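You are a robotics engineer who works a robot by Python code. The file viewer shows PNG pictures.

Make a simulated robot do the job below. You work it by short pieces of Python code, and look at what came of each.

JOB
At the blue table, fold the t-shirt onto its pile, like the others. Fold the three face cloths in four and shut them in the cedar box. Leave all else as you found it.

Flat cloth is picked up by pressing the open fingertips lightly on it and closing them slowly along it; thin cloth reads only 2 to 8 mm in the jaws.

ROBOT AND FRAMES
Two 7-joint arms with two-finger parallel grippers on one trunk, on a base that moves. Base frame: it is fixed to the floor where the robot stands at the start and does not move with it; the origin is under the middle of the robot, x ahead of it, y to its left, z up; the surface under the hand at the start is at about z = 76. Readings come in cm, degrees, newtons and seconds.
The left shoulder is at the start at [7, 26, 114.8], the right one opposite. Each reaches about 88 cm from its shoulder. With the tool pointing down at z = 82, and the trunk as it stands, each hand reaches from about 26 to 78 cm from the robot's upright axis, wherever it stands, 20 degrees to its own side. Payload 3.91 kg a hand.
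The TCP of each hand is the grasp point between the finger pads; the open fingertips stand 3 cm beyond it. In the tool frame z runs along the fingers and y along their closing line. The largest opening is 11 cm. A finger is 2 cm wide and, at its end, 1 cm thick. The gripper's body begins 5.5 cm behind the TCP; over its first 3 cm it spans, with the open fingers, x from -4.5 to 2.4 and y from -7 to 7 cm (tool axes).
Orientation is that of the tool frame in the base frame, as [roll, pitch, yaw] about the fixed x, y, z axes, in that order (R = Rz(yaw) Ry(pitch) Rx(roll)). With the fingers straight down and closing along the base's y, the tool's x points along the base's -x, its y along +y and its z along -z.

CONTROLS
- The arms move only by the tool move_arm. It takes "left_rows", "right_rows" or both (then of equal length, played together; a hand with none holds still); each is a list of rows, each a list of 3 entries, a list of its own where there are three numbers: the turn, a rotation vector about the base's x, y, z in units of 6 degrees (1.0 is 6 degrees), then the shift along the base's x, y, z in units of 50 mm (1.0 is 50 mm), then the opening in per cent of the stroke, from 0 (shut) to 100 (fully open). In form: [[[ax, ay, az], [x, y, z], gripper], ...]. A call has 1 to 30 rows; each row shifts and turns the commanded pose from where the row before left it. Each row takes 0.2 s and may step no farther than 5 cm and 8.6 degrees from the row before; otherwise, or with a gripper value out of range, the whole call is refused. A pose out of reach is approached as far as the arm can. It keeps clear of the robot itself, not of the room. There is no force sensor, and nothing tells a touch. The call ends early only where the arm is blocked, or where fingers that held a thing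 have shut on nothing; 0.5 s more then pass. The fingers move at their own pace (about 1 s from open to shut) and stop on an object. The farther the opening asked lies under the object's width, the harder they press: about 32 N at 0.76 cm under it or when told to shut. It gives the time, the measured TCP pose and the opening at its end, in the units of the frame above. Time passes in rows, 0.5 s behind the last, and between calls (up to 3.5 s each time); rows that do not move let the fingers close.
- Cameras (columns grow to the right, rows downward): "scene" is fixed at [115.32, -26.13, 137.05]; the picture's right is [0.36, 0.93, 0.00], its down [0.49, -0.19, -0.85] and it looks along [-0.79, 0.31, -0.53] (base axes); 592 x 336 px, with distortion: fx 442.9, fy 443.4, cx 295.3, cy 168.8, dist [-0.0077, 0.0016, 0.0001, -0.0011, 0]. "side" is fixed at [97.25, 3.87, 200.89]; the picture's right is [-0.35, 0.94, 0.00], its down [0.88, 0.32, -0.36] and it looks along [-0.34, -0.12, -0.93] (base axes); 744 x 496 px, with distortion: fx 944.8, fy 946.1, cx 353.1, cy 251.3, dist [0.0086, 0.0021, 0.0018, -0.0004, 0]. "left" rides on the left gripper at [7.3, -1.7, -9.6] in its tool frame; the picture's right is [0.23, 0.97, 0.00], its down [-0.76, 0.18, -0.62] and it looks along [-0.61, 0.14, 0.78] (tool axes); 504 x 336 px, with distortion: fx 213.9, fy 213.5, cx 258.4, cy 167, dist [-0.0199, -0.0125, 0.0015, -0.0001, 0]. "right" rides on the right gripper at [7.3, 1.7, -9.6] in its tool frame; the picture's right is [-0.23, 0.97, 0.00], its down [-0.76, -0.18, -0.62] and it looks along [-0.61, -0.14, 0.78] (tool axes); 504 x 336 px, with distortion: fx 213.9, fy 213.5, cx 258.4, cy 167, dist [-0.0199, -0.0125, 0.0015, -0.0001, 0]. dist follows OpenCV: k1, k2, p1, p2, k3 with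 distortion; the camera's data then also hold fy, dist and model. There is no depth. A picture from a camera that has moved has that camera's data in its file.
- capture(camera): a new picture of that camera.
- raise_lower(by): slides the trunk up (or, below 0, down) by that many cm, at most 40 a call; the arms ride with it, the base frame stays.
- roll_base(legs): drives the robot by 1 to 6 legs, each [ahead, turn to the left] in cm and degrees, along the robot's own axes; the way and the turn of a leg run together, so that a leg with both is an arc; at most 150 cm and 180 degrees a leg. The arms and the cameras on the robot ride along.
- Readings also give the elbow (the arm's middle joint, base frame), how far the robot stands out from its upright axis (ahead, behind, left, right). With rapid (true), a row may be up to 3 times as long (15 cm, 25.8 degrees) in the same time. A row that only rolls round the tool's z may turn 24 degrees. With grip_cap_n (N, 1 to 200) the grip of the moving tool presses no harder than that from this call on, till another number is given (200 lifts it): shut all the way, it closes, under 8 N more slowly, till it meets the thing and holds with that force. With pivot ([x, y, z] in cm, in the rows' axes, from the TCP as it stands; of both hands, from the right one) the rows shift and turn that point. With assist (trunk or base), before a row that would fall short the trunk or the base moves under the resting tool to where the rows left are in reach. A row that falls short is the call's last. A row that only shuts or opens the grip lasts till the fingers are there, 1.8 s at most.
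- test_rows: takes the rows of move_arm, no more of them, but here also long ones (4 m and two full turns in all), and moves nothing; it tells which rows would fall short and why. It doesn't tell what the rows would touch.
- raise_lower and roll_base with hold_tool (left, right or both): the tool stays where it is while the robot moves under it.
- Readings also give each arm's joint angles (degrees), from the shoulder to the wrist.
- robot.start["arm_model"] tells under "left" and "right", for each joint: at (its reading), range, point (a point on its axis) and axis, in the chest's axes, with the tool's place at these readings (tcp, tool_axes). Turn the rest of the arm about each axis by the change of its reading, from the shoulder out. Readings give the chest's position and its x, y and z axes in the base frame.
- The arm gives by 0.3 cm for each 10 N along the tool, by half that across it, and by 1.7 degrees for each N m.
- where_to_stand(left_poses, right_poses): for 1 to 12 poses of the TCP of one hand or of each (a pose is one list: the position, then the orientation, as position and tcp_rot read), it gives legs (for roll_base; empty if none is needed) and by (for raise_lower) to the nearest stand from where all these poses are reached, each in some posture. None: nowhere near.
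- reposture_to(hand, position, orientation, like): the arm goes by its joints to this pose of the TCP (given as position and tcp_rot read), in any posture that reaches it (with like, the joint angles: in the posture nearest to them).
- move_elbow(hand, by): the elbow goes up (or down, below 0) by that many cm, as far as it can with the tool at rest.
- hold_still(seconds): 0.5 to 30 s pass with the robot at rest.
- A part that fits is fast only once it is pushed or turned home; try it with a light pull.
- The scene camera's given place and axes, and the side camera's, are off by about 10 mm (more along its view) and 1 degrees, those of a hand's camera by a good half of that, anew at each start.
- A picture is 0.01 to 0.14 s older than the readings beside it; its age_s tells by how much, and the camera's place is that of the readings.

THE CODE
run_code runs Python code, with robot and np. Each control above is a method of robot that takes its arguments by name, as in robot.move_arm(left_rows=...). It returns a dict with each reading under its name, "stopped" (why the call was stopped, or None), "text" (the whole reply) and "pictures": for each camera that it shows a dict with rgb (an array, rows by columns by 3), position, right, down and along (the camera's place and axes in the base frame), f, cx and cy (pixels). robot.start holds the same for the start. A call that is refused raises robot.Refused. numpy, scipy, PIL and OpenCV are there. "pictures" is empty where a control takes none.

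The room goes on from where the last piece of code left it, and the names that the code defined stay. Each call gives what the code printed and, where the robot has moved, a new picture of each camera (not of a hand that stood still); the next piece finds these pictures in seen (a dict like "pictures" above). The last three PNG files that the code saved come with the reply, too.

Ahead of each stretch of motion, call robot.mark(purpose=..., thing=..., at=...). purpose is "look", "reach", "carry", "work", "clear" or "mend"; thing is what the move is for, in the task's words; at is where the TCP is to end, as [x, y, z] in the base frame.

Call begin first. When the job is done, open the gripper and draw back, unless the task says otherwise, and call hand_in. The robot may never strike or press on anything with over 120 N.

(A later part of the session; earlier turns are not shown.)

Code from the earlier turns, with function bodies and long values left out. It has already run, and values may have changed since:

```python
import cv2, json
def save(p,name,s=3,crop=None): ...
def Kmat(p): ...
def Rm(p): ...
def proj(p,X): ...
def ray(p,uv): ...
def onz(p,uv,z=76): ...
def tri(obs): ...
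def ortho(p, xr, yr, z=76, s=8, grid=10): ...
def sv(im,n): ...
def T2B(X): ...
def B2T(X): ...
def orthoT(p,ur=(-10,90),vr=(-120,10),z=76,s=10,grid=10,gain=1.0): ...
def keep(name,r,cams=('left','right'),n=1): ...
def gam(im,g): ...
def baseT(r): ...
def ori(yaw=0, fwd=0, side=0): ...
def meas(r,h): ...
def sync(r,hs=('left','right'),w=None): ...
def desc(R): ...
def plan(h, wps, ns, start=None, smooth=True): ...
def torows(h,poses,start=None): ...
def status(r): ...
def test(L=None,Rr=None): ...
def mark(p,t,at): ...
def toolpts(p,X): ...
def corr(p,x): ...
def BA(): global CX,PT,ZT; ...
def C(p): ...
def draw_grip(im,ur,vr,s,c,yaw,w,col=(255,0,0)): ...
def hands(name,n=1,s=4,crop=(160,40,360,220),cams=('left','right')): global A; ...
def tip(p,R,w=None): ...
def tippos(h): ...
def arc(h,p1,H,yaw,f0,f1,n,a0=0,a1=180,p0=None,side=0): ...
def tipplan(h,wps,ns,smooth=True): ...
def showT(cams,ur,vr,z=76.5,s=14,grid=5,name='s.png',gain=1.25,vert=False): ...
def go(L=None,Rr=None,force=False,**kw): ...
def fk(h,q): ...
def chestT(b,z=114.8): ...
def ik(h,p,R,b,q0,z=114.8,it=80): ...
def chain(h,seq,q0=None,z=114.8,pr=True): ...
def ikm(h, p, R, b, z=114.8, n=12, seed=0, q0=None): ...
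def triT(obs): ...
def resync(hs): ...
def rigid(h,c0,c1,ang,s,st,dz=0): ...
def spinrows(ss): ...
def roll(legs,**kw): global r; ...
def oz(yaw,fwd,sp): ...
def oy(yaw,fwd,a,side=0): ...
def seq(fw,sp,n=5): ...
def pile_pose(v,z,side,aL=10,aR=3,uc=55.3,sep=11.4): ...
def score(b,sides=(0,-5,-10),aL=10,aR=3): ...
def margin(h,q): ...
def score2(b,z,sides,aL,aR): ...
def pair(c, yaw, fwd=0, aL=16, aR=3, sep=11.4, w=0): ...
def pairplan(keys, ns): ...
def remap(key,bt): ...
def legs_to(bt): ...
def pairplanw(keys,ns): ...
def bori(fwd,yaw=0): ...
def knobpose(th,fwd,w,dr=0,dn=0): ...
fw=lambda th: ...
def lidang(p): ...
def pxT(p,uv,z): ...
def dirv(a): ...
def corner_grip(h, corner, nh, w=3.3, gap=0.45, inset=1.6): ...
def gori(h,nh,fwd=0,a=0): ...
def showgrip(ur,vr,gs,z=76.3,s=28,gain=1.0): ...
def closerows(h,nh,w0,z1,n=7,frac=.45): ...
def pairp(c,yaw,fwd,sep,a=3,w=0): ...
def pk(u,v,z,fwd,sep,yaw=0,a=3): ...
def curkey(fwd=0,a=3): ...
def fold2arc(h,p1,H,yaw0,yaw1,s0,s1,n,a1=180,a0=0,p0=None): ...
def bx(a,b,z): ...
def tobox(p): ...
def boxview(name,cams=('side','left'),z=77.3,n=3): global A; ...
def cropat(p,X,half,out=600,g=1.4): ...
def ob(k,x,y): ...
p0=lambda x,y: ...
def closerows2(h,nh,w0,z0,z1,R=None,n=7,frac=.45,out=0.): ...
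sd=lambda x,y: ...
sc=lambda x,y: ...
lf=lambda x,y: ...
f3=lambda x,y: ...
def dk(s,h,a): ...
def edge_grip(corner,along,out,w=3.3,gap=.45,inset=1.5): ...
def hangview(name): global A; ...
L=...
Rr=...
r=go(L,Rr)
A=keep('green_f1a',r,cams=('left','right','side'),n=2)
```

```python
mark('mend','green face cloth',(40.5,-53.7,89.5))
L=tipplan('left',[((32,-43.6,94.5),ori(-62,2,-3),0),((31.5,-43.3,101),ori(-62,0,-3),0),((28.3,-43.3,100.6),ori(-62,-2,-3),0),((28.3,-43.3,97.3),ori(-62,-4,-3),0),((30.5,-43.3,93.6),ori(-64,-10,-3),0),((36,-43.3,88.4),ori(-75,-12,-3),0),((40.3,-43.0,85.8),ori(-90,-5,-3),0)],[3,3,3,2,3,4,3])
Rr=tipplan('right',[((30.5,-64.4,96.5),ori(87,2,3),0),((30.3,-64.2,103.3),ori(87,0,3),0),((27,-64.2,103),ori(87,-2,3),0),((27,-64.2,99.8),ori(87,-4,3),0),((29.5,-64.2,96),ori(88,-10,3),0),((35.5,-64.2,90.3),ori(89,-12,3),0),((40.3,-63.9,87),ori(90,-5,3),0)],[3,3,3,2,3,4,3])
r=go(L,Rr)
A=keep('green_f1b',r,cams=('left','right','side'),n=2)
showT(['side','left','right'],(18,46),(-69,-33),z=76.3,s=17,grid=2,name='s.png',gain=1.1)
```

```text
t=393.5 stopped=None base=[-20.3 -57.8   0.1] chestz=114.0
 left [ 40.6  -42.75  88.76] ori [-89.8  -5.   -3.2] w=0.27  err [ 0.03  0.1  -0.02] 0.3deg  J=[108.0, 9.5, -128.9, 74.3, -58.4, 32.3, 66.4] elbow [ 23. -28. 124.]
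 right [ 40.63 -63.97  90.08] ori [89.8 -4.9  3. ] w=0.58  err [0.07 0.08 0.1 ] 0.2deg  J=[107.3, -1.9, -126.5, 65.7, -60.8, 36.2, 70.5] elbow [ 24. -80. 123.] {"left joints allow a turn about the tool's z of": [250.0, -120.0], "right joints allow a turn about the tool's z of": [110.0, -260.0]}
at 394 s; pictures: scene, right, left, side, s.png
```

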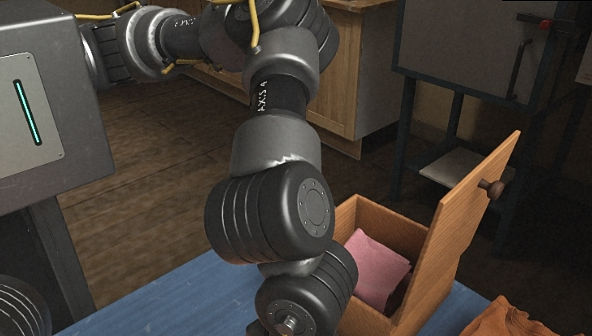

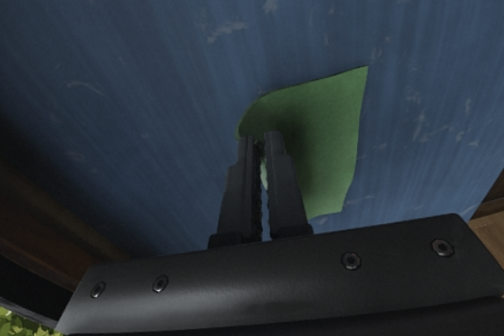

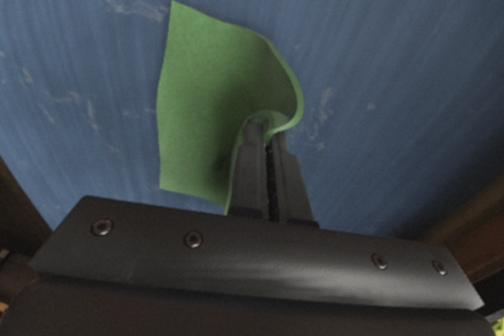

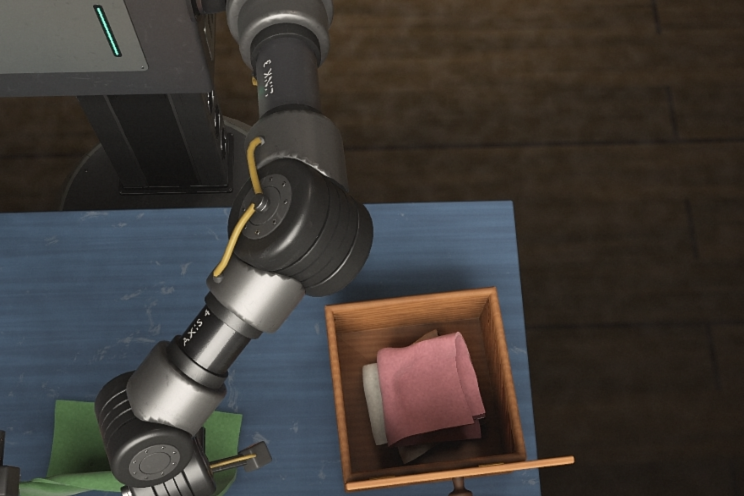

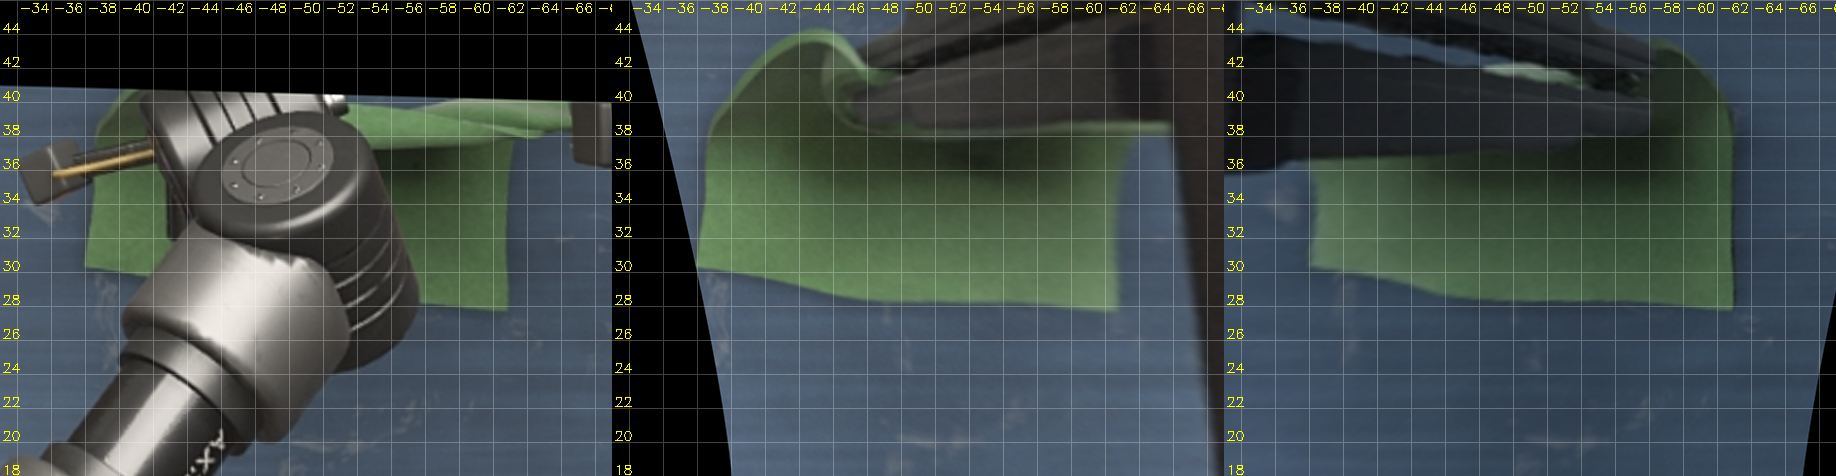

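```python
mark('work','green face cloth',(30.6,-50.8,80.5))
L=tipplan('left',[((37.2,-41.9,84.6),ori(-118,5,-2),0),((34.2,-41,81.2),ori(-146,12,0),0),((32.6,-40.5,78.0),ori(-160,14,0),0)],[4,4,3])
Rr=tipplan('right',[((36.2,-62.7,85.2),ori(88,8,3),0),((32.6,-61.7,81.2),ori(86,17,3),0),((30.7,-61.2,77.7),ori(86,20,3),0)],[4,4,3])
r=go(L,Rr)
A=keep('green_f1c',r,cams=('left','right','side'),n=2)
showT(['side','left','right'],(22,48),(-69,-33),z=76.5,s=17,grid=2,name='s.png',gain=1.1)
sv(np.hstack([cv2.resize(gam(A[c]['rgb'],1.3)[0:230,110:410],None,fx=3,fy=3,interpolation=cv2.INTER_CUBIC) for c in('left','right')]),'h.png')
```

```text
t=396.2 stopped=None base=[-20.3 -57.8   0.1] chestz=114.0
 left [ 31.87 -40.42  80.89] ori [-159.9   14.    -0.2] w=0.27  err [-0.01  0.08 -0.02] 0.2deg  J=[102.6, 20.0, -126.7, 110.8, -54.9, -13.6, 16.9] elbow [ 23. -21. 120.]
 right [ 29.74 -61.27  80.57] ori [86.  19.9  3. ] w=0.56  err [0.07 0.09 0.05] 0.1deg  J=[100.5, 0.1, -122.9, 107.4, -57.8, -19.2, 108.9] elbow [ 25. -81. 119.] {"left joints allow a turn about the tool's z of": [190.0, -160.0], "right joints allow a turn about the tool's z of": [70.0, -290.0]}
at 396 s; pictures: scene, right, left, side, s.png, h.png
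```

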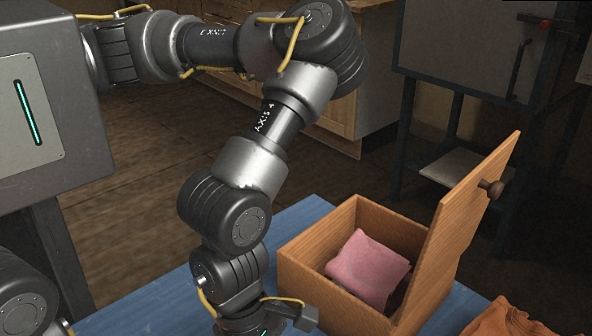

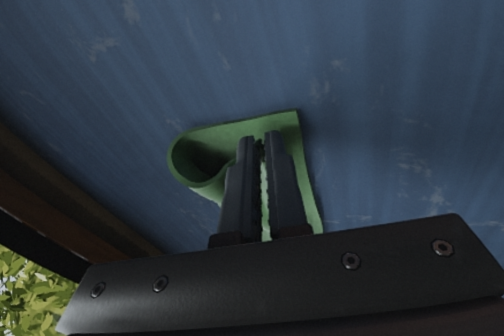

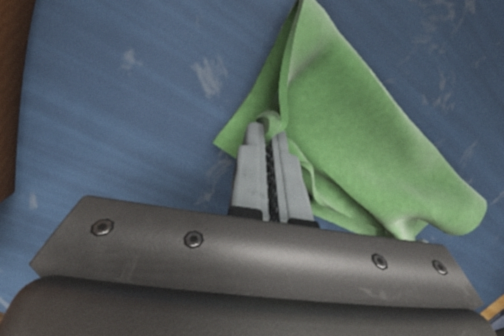

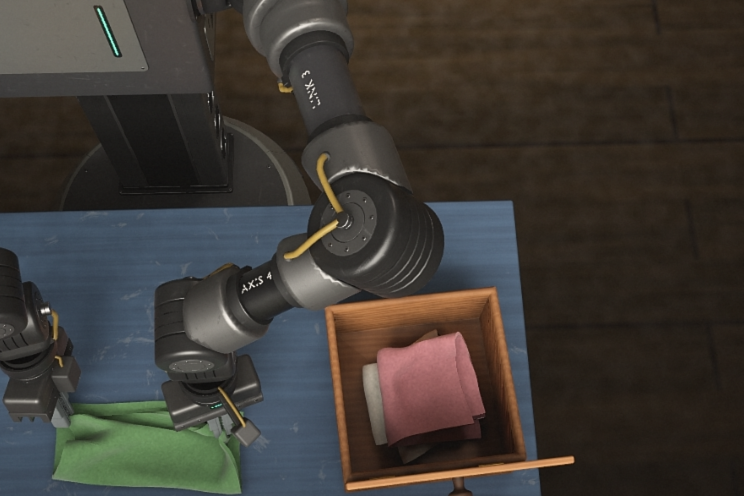

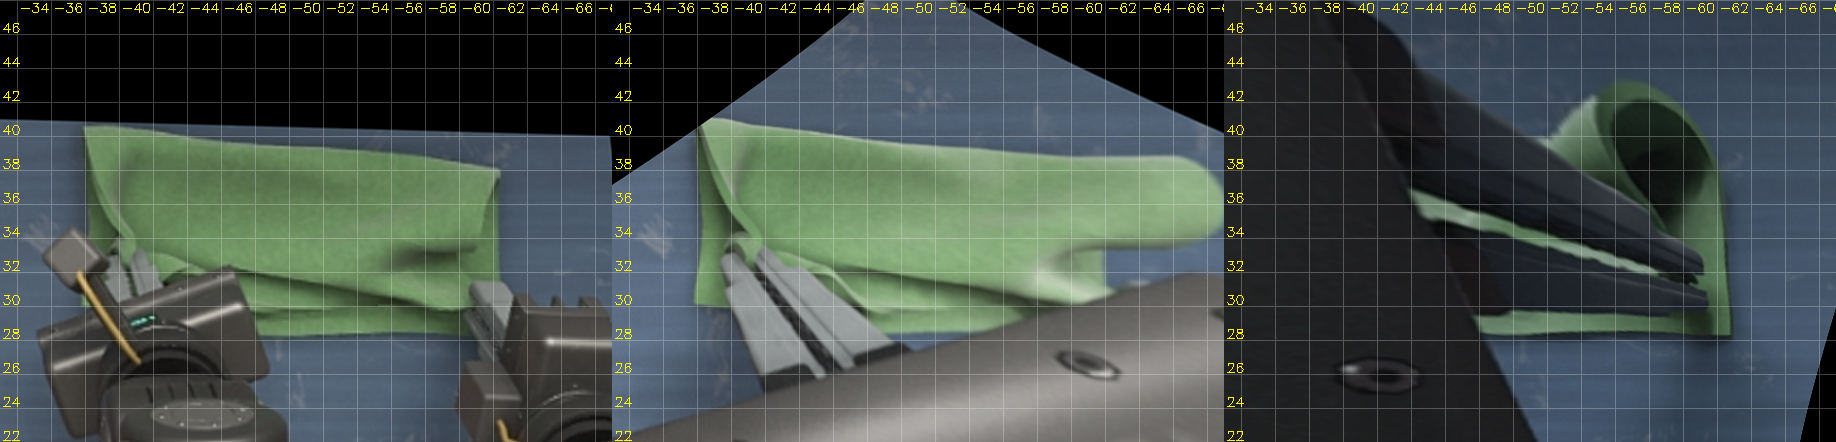

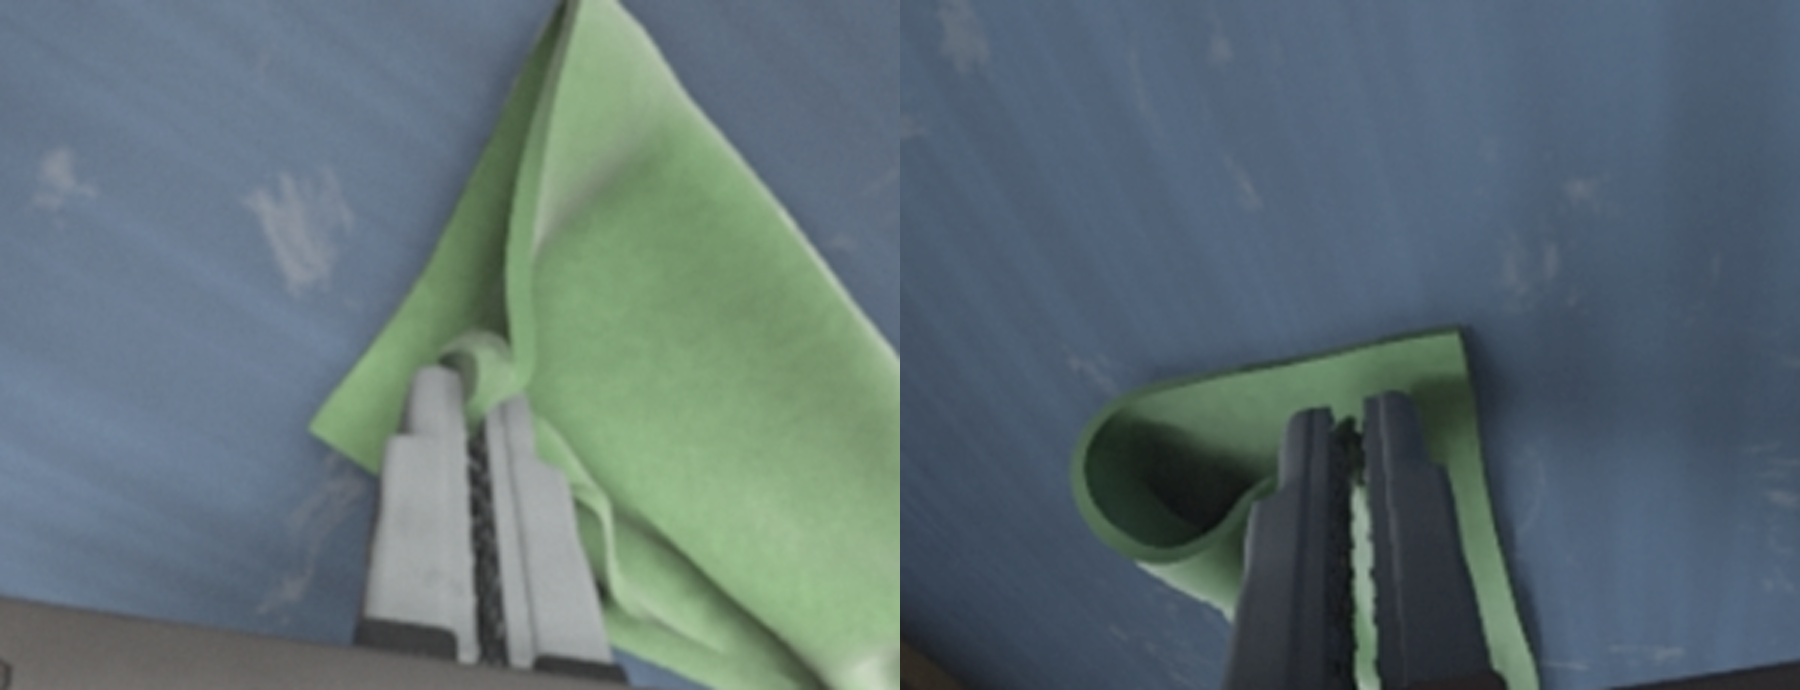

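```python
mark('mend','green face cloth',(39.5,-51,90))
L=tipplan('left',[((34.5,-40.3,83),ori(-168,8,0),0),((40.8,-40.3,87.3),ori(-178,0,-6),0)],[3,4])
Rr=tipplan('right',[((33.2,-61.6,83.2),ori(86,10,3),0),((39.2,-62,87.5),ori(86,0,5),0)],[3,4])
r=go(L,Rr)
def f1view(name,ur=(22,48)):
    global A
    A=keep(name,r,cams=('left','right','side'),n=2)
    showT(['side','left','right'],ur,(-69,-33),z=76.5,s=17,grid=2,name='s.png',gain=1.1)
    sv(np.hstack([cv2.resize(gam(A['left']['rgb'],1.3)[0:230,150:504],None,fx=3,fy=3,interpolation=cv2.INTER_CUBIC),cv2.resize(gam(A['right']['rgb'],1.3)[0:230,150:400],None,fx=3,fy=3,interpolation=cv2.INTER_CUBIC)]),'h.png')
f1view('green_f1d')
```

```text
t=398.1 stopped=None base=[-20.3 -57.8   0.1] chestz=114.0
 left [ 40.8  -39.98  90.23] ori [-178.1   -0.2   -5.8] w=0.27  err [ 0.    0.01 -0.05] 0.3deg  J=[108.4, 17.6, -123.0, 80.5, -60.2, 24.5, -23.5] elbow [ 23. -23. 124.]
 right [ 39.27 -62.15  90.59] ori [85.8  0.2  5.1] w=0.56  err [0.07 0.11 0.1 ] 0.3deg  J=[108.0, 1.4, -120.8, 75.3, -59.3, 26.0, 81.2] elbow [ 24. -82. 124.] {"left joints allow a turn about the tool's z of": [160.0, -200.0], "right joints allow a turn about the tool's z of": [100.0, -270.0]}
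at 398 s; pictures: scene, right, left, side, s.png, h.png
```

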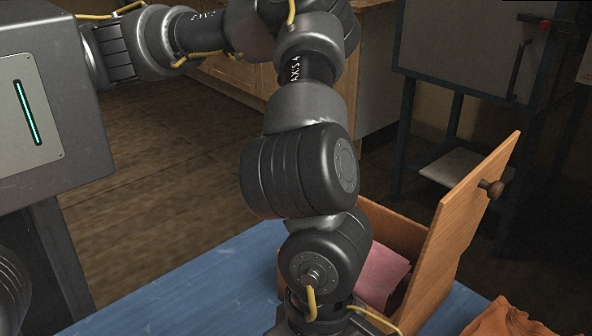

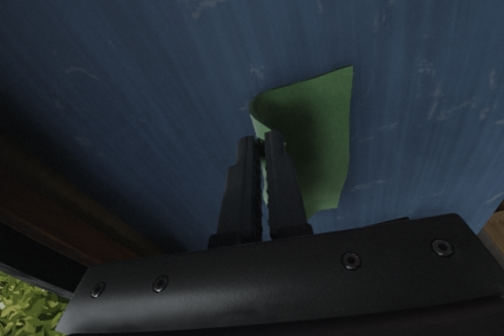

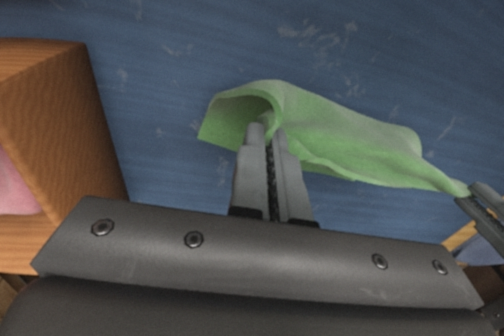

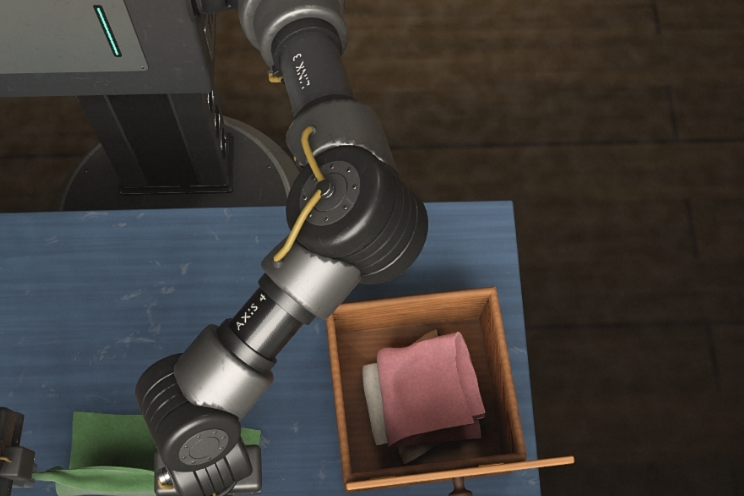

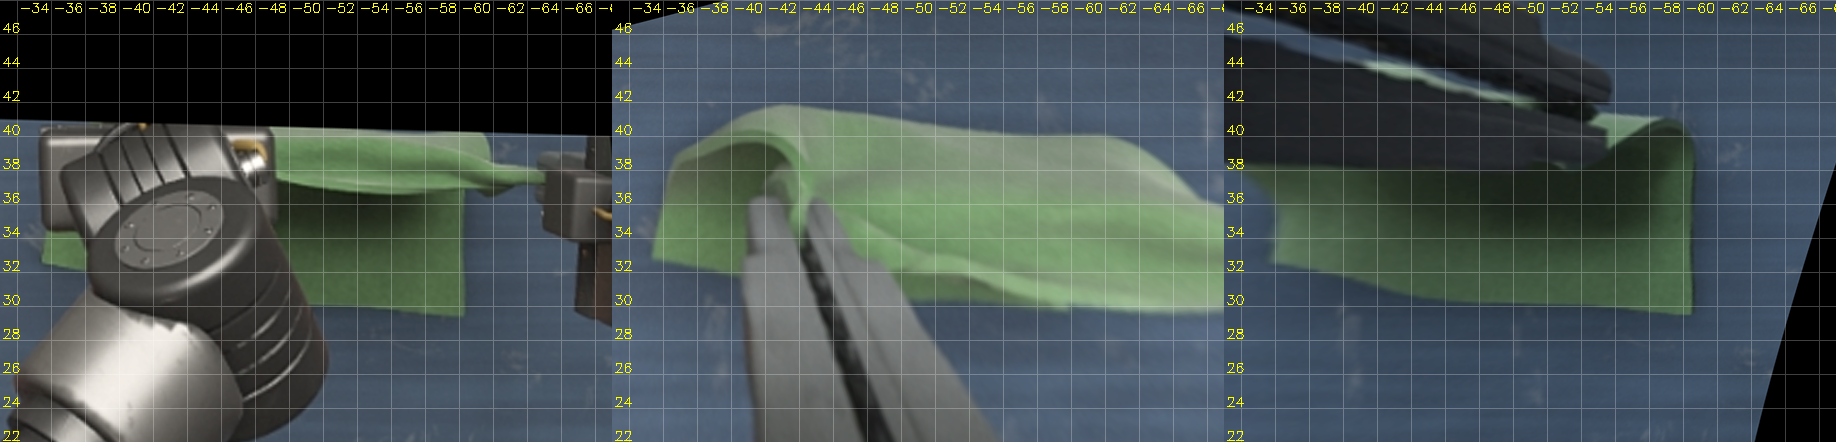

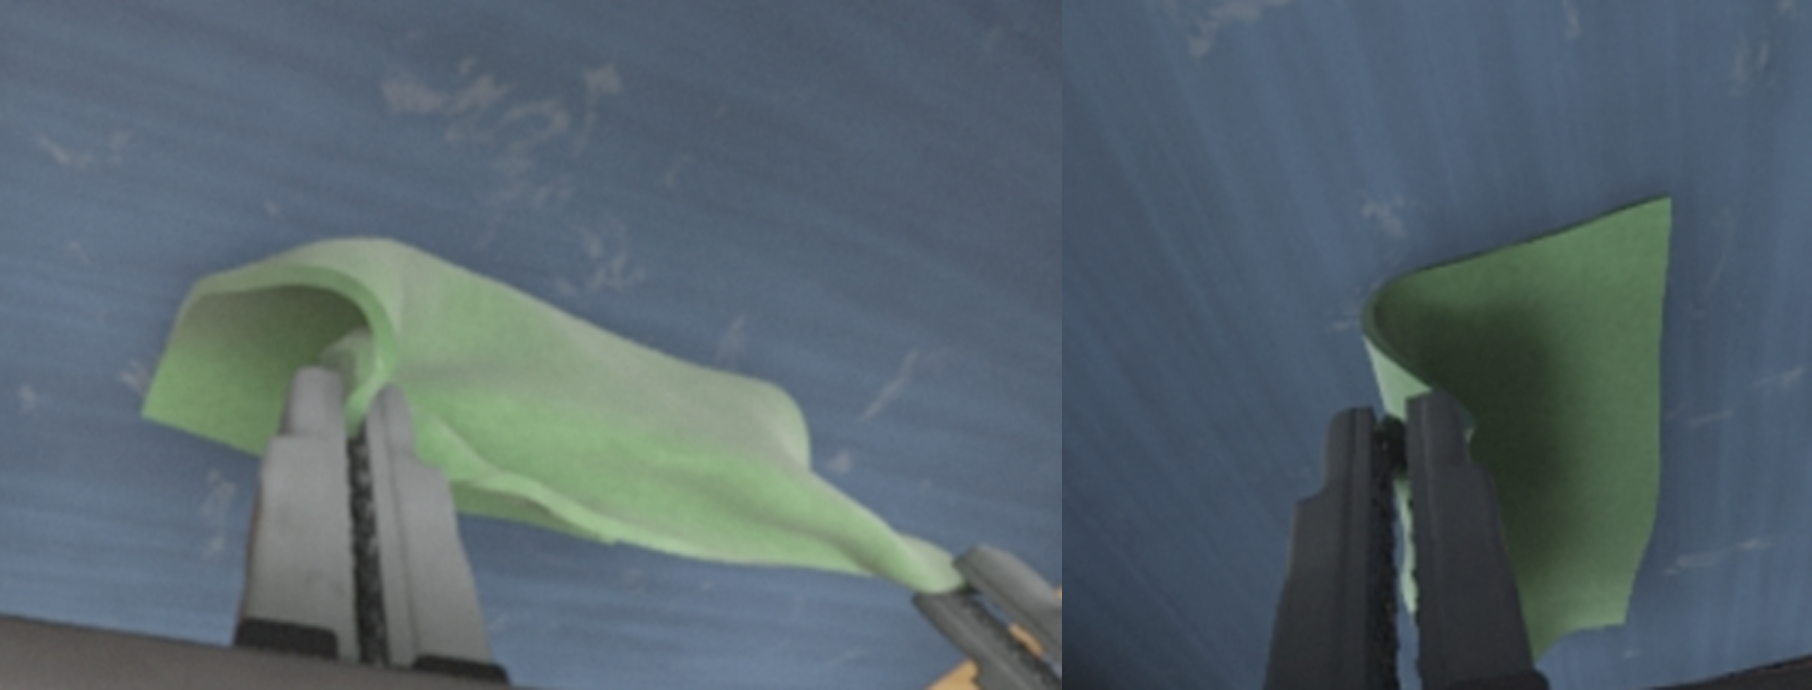

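```python
for p in [(28.5,-61.7,76.1),(28.5,-60.5,76.1),(30,-61.7,76.1)]:
    Rg=ori(-3,0,7); e,q,el=ikm('left',tip(p,Rg)[0],Rg,baseT(r),z=114,q0=np.array([91.2,-20,-119.8,51.5,-73.6,17.8,164.0]))[0]; print(p,round(e,2),np.round(q))
mark('mend','green face cloth',(45,-51,80))
L=tipplan('left',[((37,-41.5,95),ori(-140,0,-4),0),((29,-42.8,101.5),ori(-100,0,-3),0),((21.3,-43,100.8),ori(-66,-1,-3),0),((21.3,-43,97.3),ori(-62,-4,-3),0),((23.7,-43,93.6),ori(-60,-9,-3),0),((29.6,-42.8,88.4),ori(-55,-10,-3),0),((36.3,-42.2,83.5),ori(-46,-8,-3),0),((42,-41.5,79.8),ori(-36,-5,-3),0),((45.3,-41,77.3),ori(-30,-3,-3),0)],[5,5,5,2,2,3,3,3,2])
Rr=tipplan('right',[((36.5,-62.8,96.5),ori(87,0,4),0),((29.5,-63.8,103.8),ori(88,0,3),0),((22.3,-63.9,103.2),ori(90,-1,3),0),((22.3,-63.9,99.8),ori(90,-4,3),0),((24.7,-63.9,96),ori(90,-9,3),0),((30.5,-63.5,90.3),ori(90,-10,3),0),((36.6,-62.7,84.8),ori(90,-7,3),0),((42,-61.8,80.2),ori(90,-2,3),0),((45.2,-61.2,77.2),ori(90,0,3),0)],[5,5,5,2,2,3,3,3,2])
r=go(L,Rr)
f1view('green_flat',(18,52))
```

```text
(28.5, -61.7, 76.1) 0.01 [  88.  -14. -107.   71.  -81.    3.  171.]
(28.5, -60.5, 76.1) 0.02 [  87.  -11. -105.   73.  -82.    1.  171.]
(30, -61.7, 76.1) 0.01 [  91.  -15. -114.   69.  -75.    9.  171.]
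t=404.8 stopped=None base=[-20.3 -57.8   0.1] chestz=114.0
 left [ 45.41 -40.78  80.29] ori [-30.5  -2.8  -3.2] w=0.27  err [-0.04  0.06 -0.  ] 0.5deg  J=[93.4, 5.7, -126.0, 50.5, -62.5, 28.9, 109.4] elbow [ 25. -31. 114.]
 right [ 45.26 -61.2   80.26] ori [90.  -0.2  3.1] w=0.56  err [0.06 0.16 0.06] 0.2deg  J=[92.0, -12.3, -132.0, 38.9, -58.6, 34.8, 60.9] elbow [ 24. -74. 113.] {"left joints allow a turn about the tool's z of": [300.0, -80.0], "right joints allow a turn about the tool's z of": [130.0, -250.0]}
at 405 s; pictures: scene, right, left, side, s.png, h.png
```

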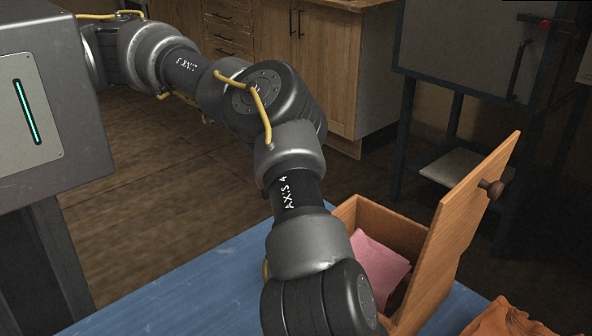

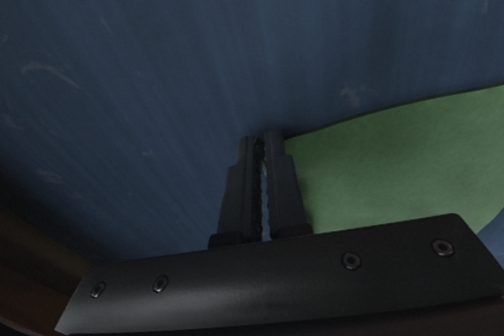

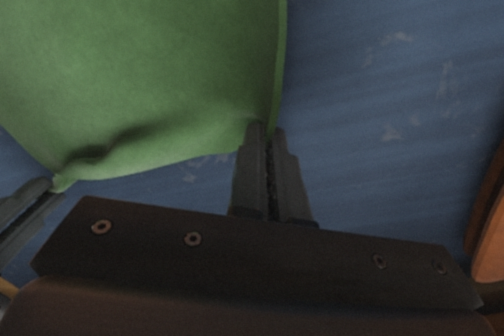

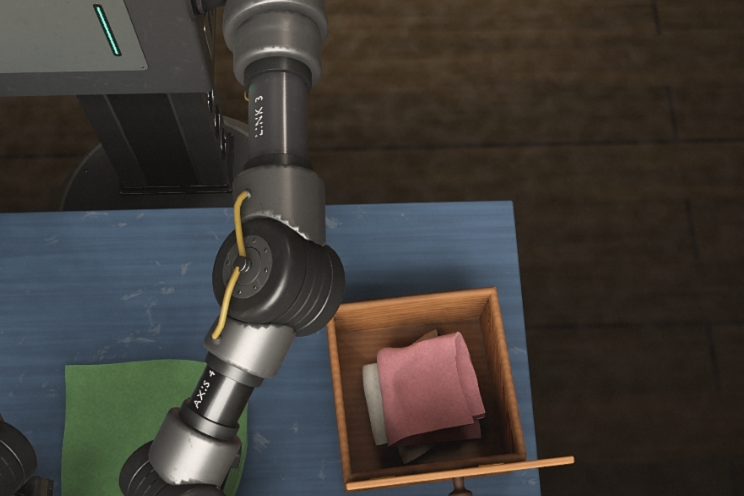

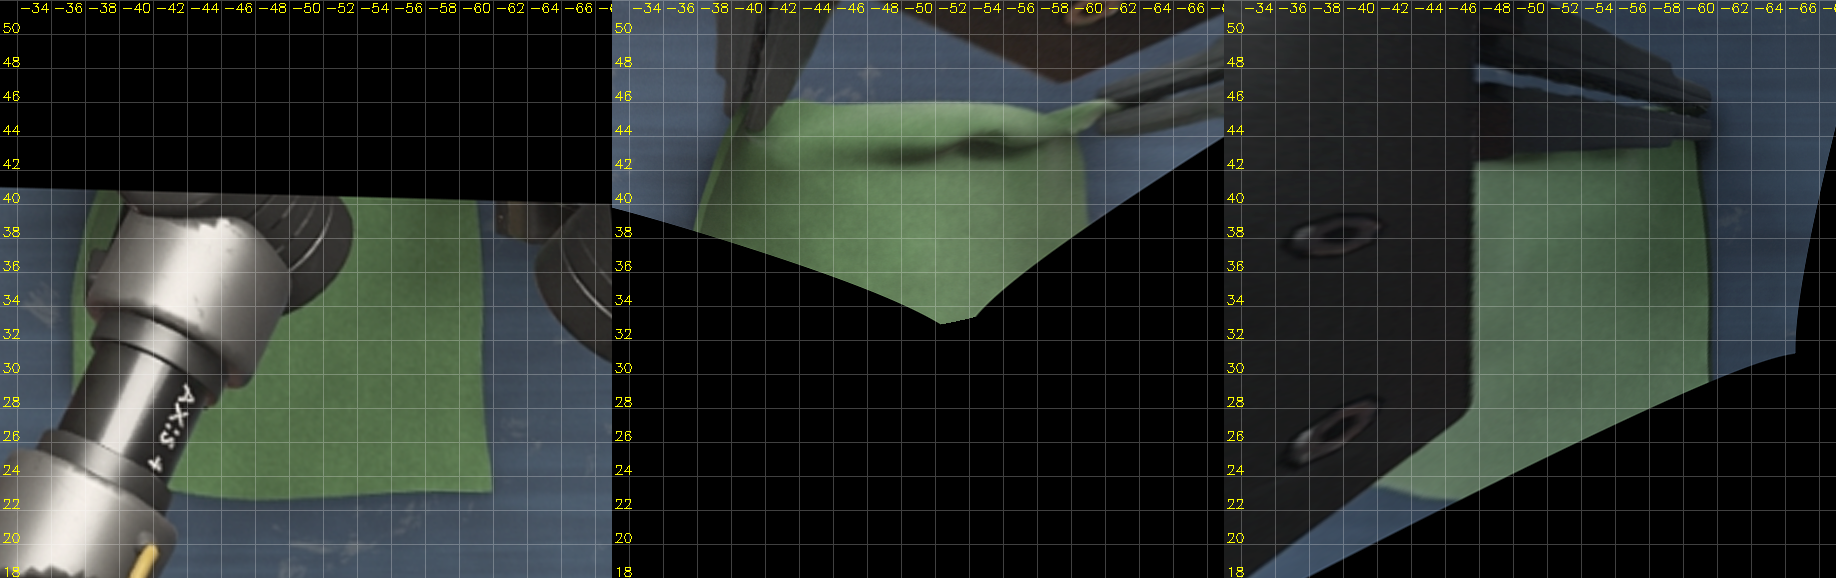

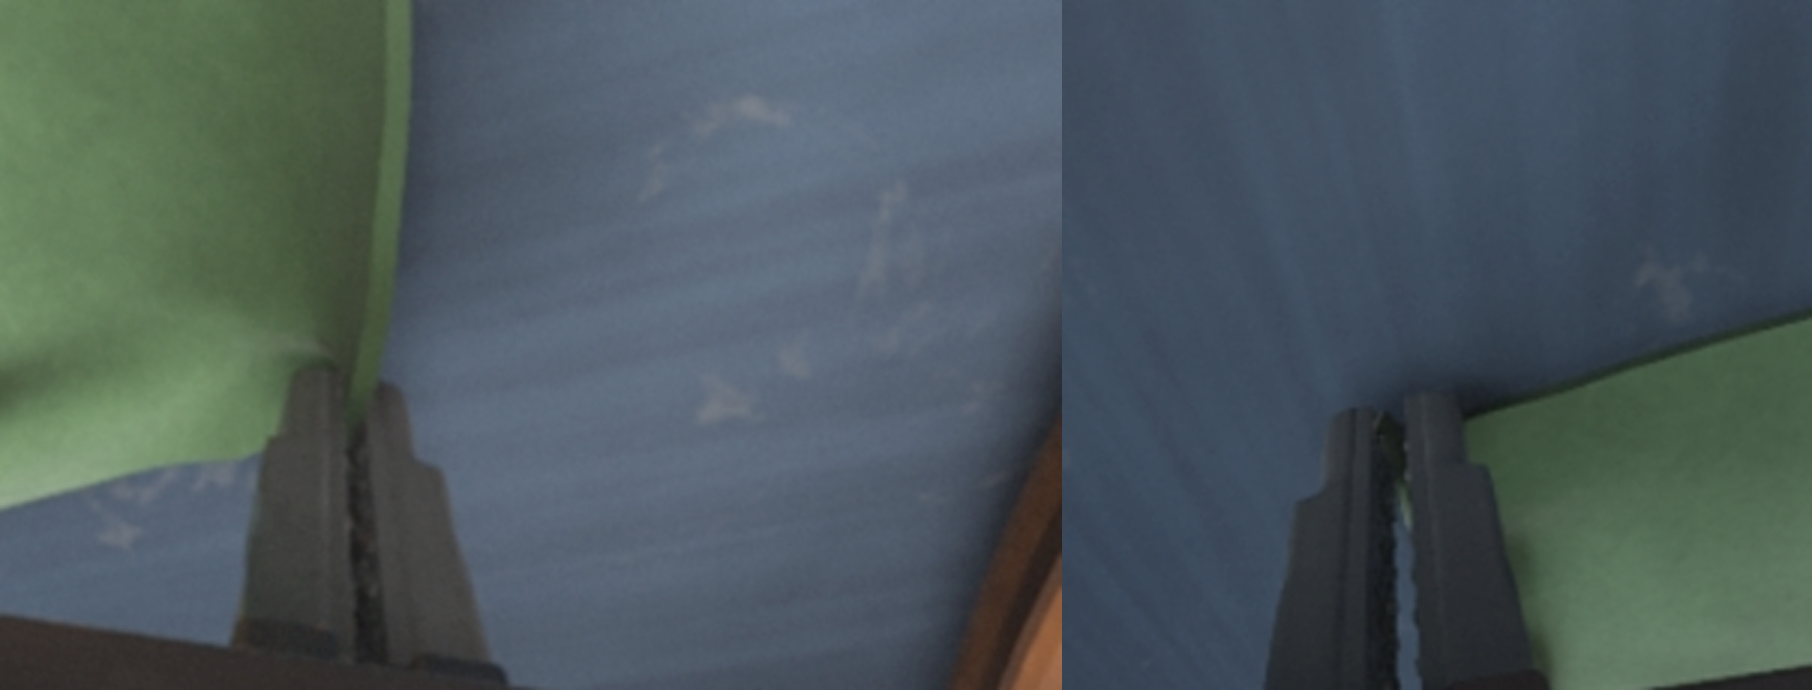

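```python
L=tipplan('left',[((45.6,-40.4,77.3),None,1.7),((46.6,-38.8,78.3),ori(-38,-3,-3),3.0),((46.8,-38.8,82),ori(-60,-2,-3),3.3),((46.6,-39.2,82),ori(-88,-2,-3),3.3)],[2,2,3,4])
Rr=tipplan('right',[((45.7,-61.3,77.2),None,1.7),((47,-61.6,78.3),ori(90,1,3),3.0),((46.9,-61,82),ori(90,0,2),3.3),((46.6,-60.2,82),ori(90,-1,1),3.3)],[2,2,3,4])
r=go(L,Rr)
A=keep('green_flat2',r,cams=('left','right','side'),n=3)
showT(['side','left','right'],(18,52),(-69,-33),z=76.3,s=17,grid=2,name='s2.png',gain=1.1)
hands('green_flat2',n=3)
```

```text
t=407.3 stopped=None base=[-20.3 -57.8   0.1] chestz=113.9
 left [ 46.7  -38.99  84.96] ori [-88.2  -1.8  -3. ] w=3.28  err [-0.01  0.06 -0.03] 0.3deg  J=[99.6, 6.7, -130.2, 52.7, -61.4, 33.8, 52.5] elbow [ 25. -30. 118.]
 right [ 46.72 -60.11  85.03] ori [90. -1.  1.] w=3.26  err [0.07 0.14 0.03] 0.0deg  J=[94.6, -19.8, -145.7, 28.2, -57.9, 52.1, 61.5] elbow [ 22. -69. 114.] {"left joints allow a turn about the tool's z of": [240.0, -140.0], "right joints allow a turn about the tool's z of": [110.0, -240.0]}
at 407 s; pictures: scene, right, left, side, s2.png, h.png
```

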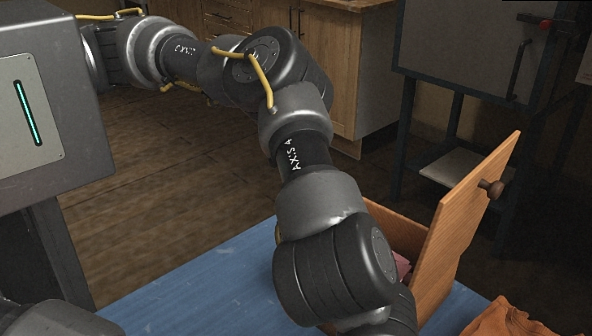

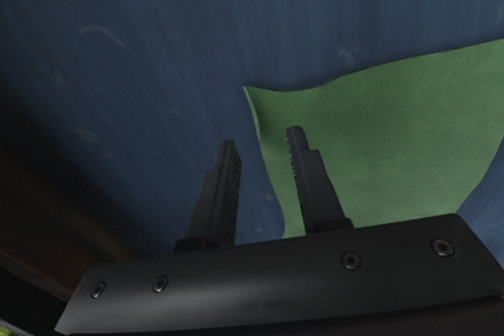

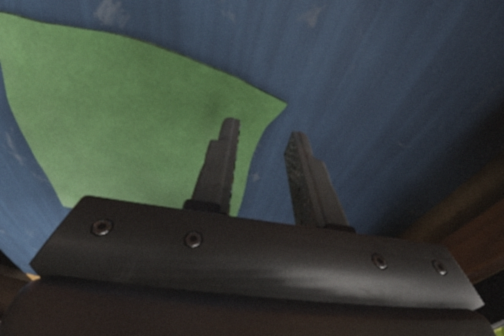

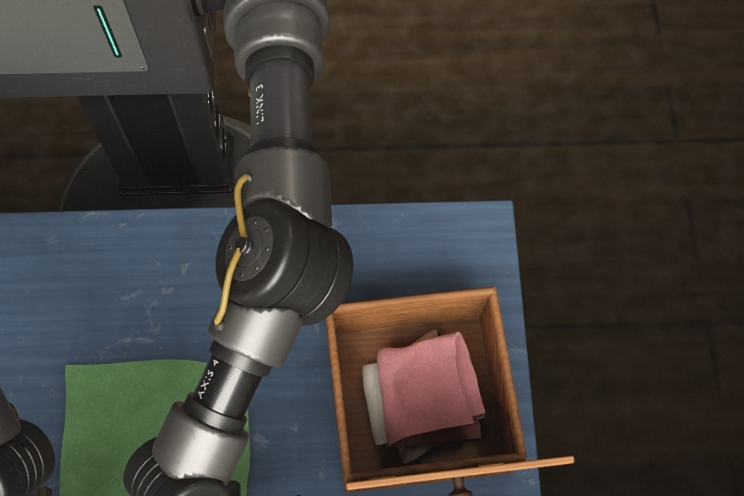

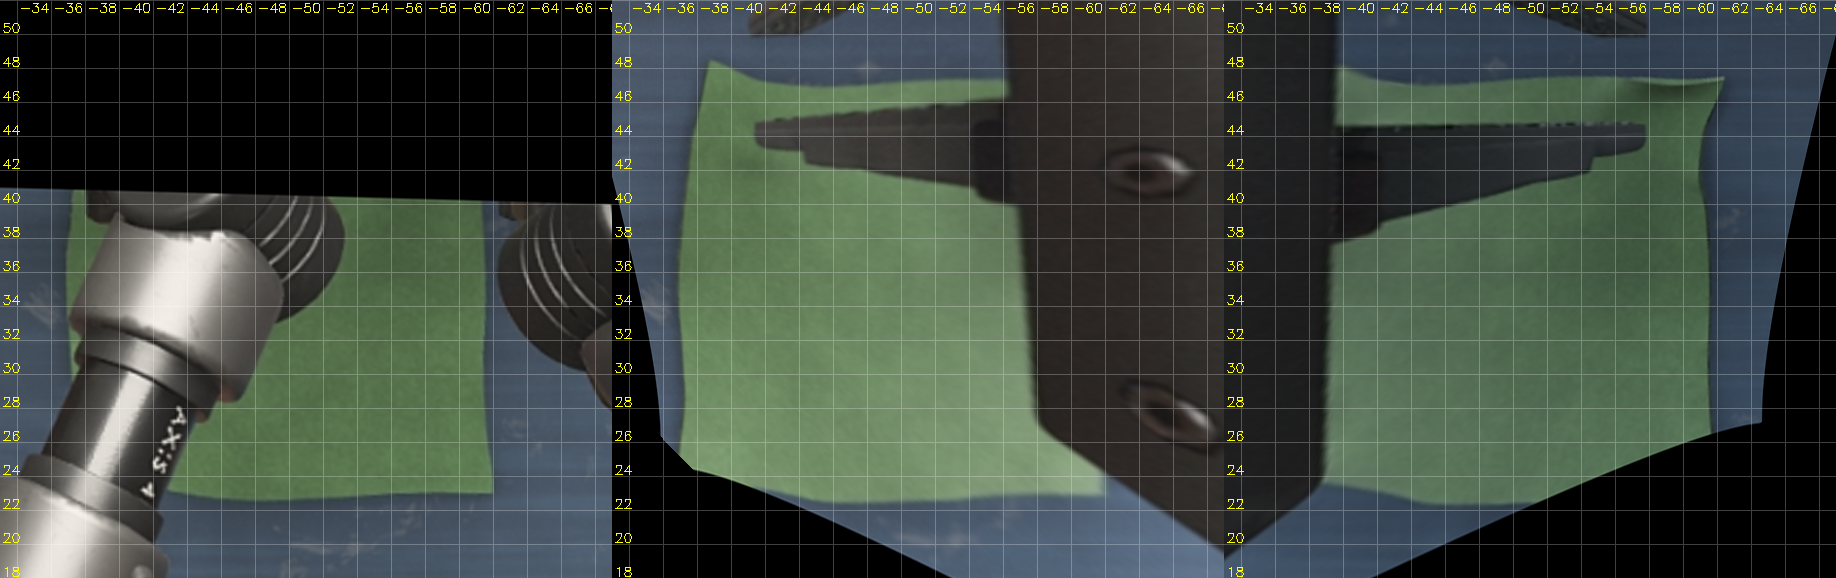

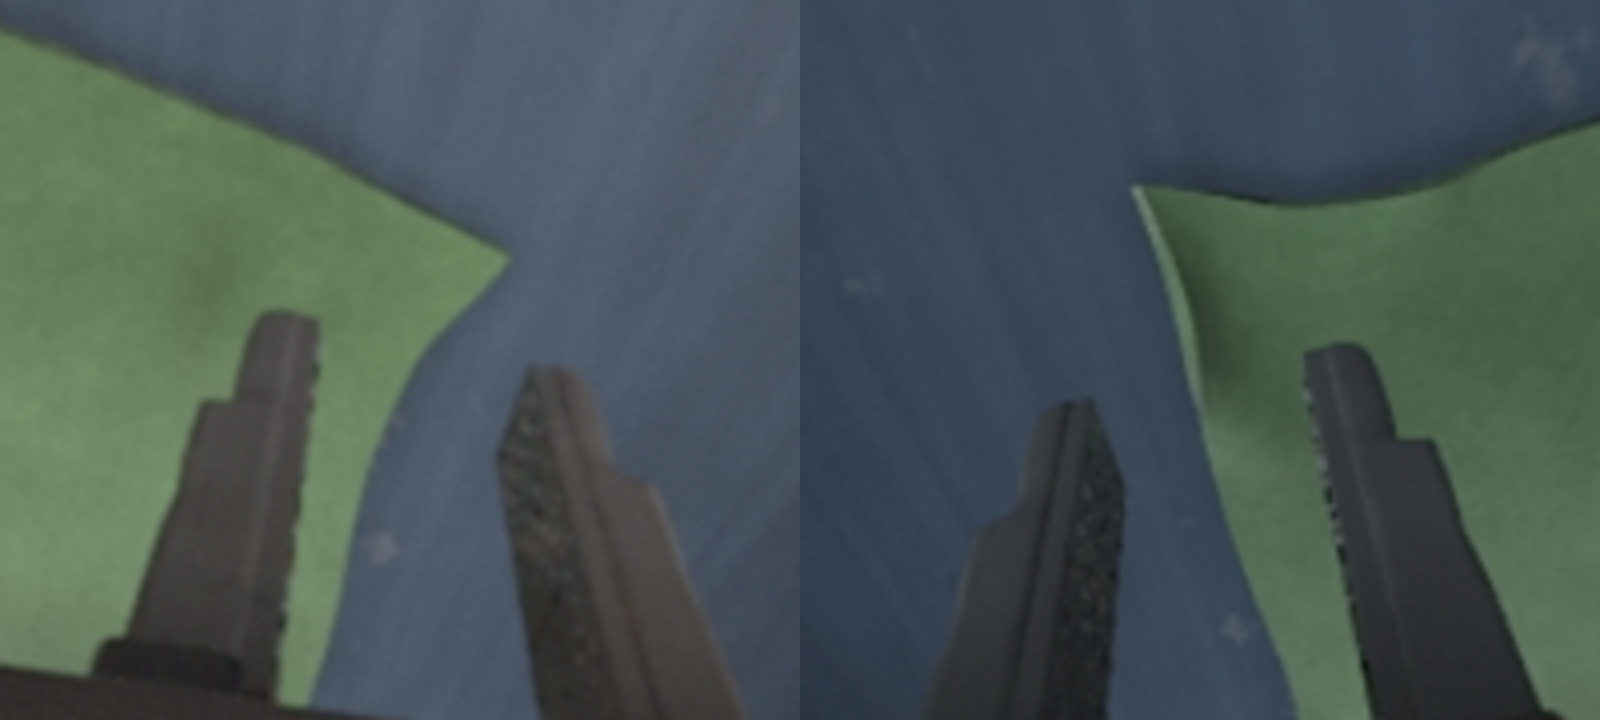

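```python
gL=np.array([46.55,-40.0,76.05]); RL=gori('left',-13,-2,1)
gR=np.array([46.05,-60.1,76.05]); RR=gori('right',0,-0.5,3)
mark('reach','green face cloth',(46.3,-50,79))
L=tipplan('left',[((gL[0],gL[1],79.2),RL,3.3),((gL[0],gL[1],77.0),RL,3.3),(gL,RL,3.3)],[2,2,2])
Rr=tipplan('right',[((gR[0],gR[1],79.2),RR,3.3),((gR[0],gR[1],77.0),RR,3.3),(gR,RR,3.3)],[2,2,2])
r=go(L,Rr)
hands('green_p3',n=2)
```

```text
t=408.8 stopped=None base=[-20.3 -57.8   0.1] chestz=114.0
 left [ 46.65 -39.9   79.28] ori [-103.2   -2.    -0.3] w=3.28  err [-0.02  0.07  0.23] 0.3deg  J=[91.9, 2.1, -130.7, 43.4, -62.1, 31.5, 34.6] elbow [ 25. -33. 113.]
 right [ 46.17 -60.17  79.33] ori [90.  -0.4  3. ] w=3.26  err [0.1  0.09 0.28] 0.1deg  J=[88.4, -18.1, -141.6, 27.2, -55.6, 44.7, 60.8] elbow [ 22. -70. 111.] {"left joints allow a turn about the tool's z of": [220.0, -170.0], "right joints allow a turn about the tool's z of": [120.0, -240.0]}
at 409 s; pictures: scene, right, left, side, h.png
```

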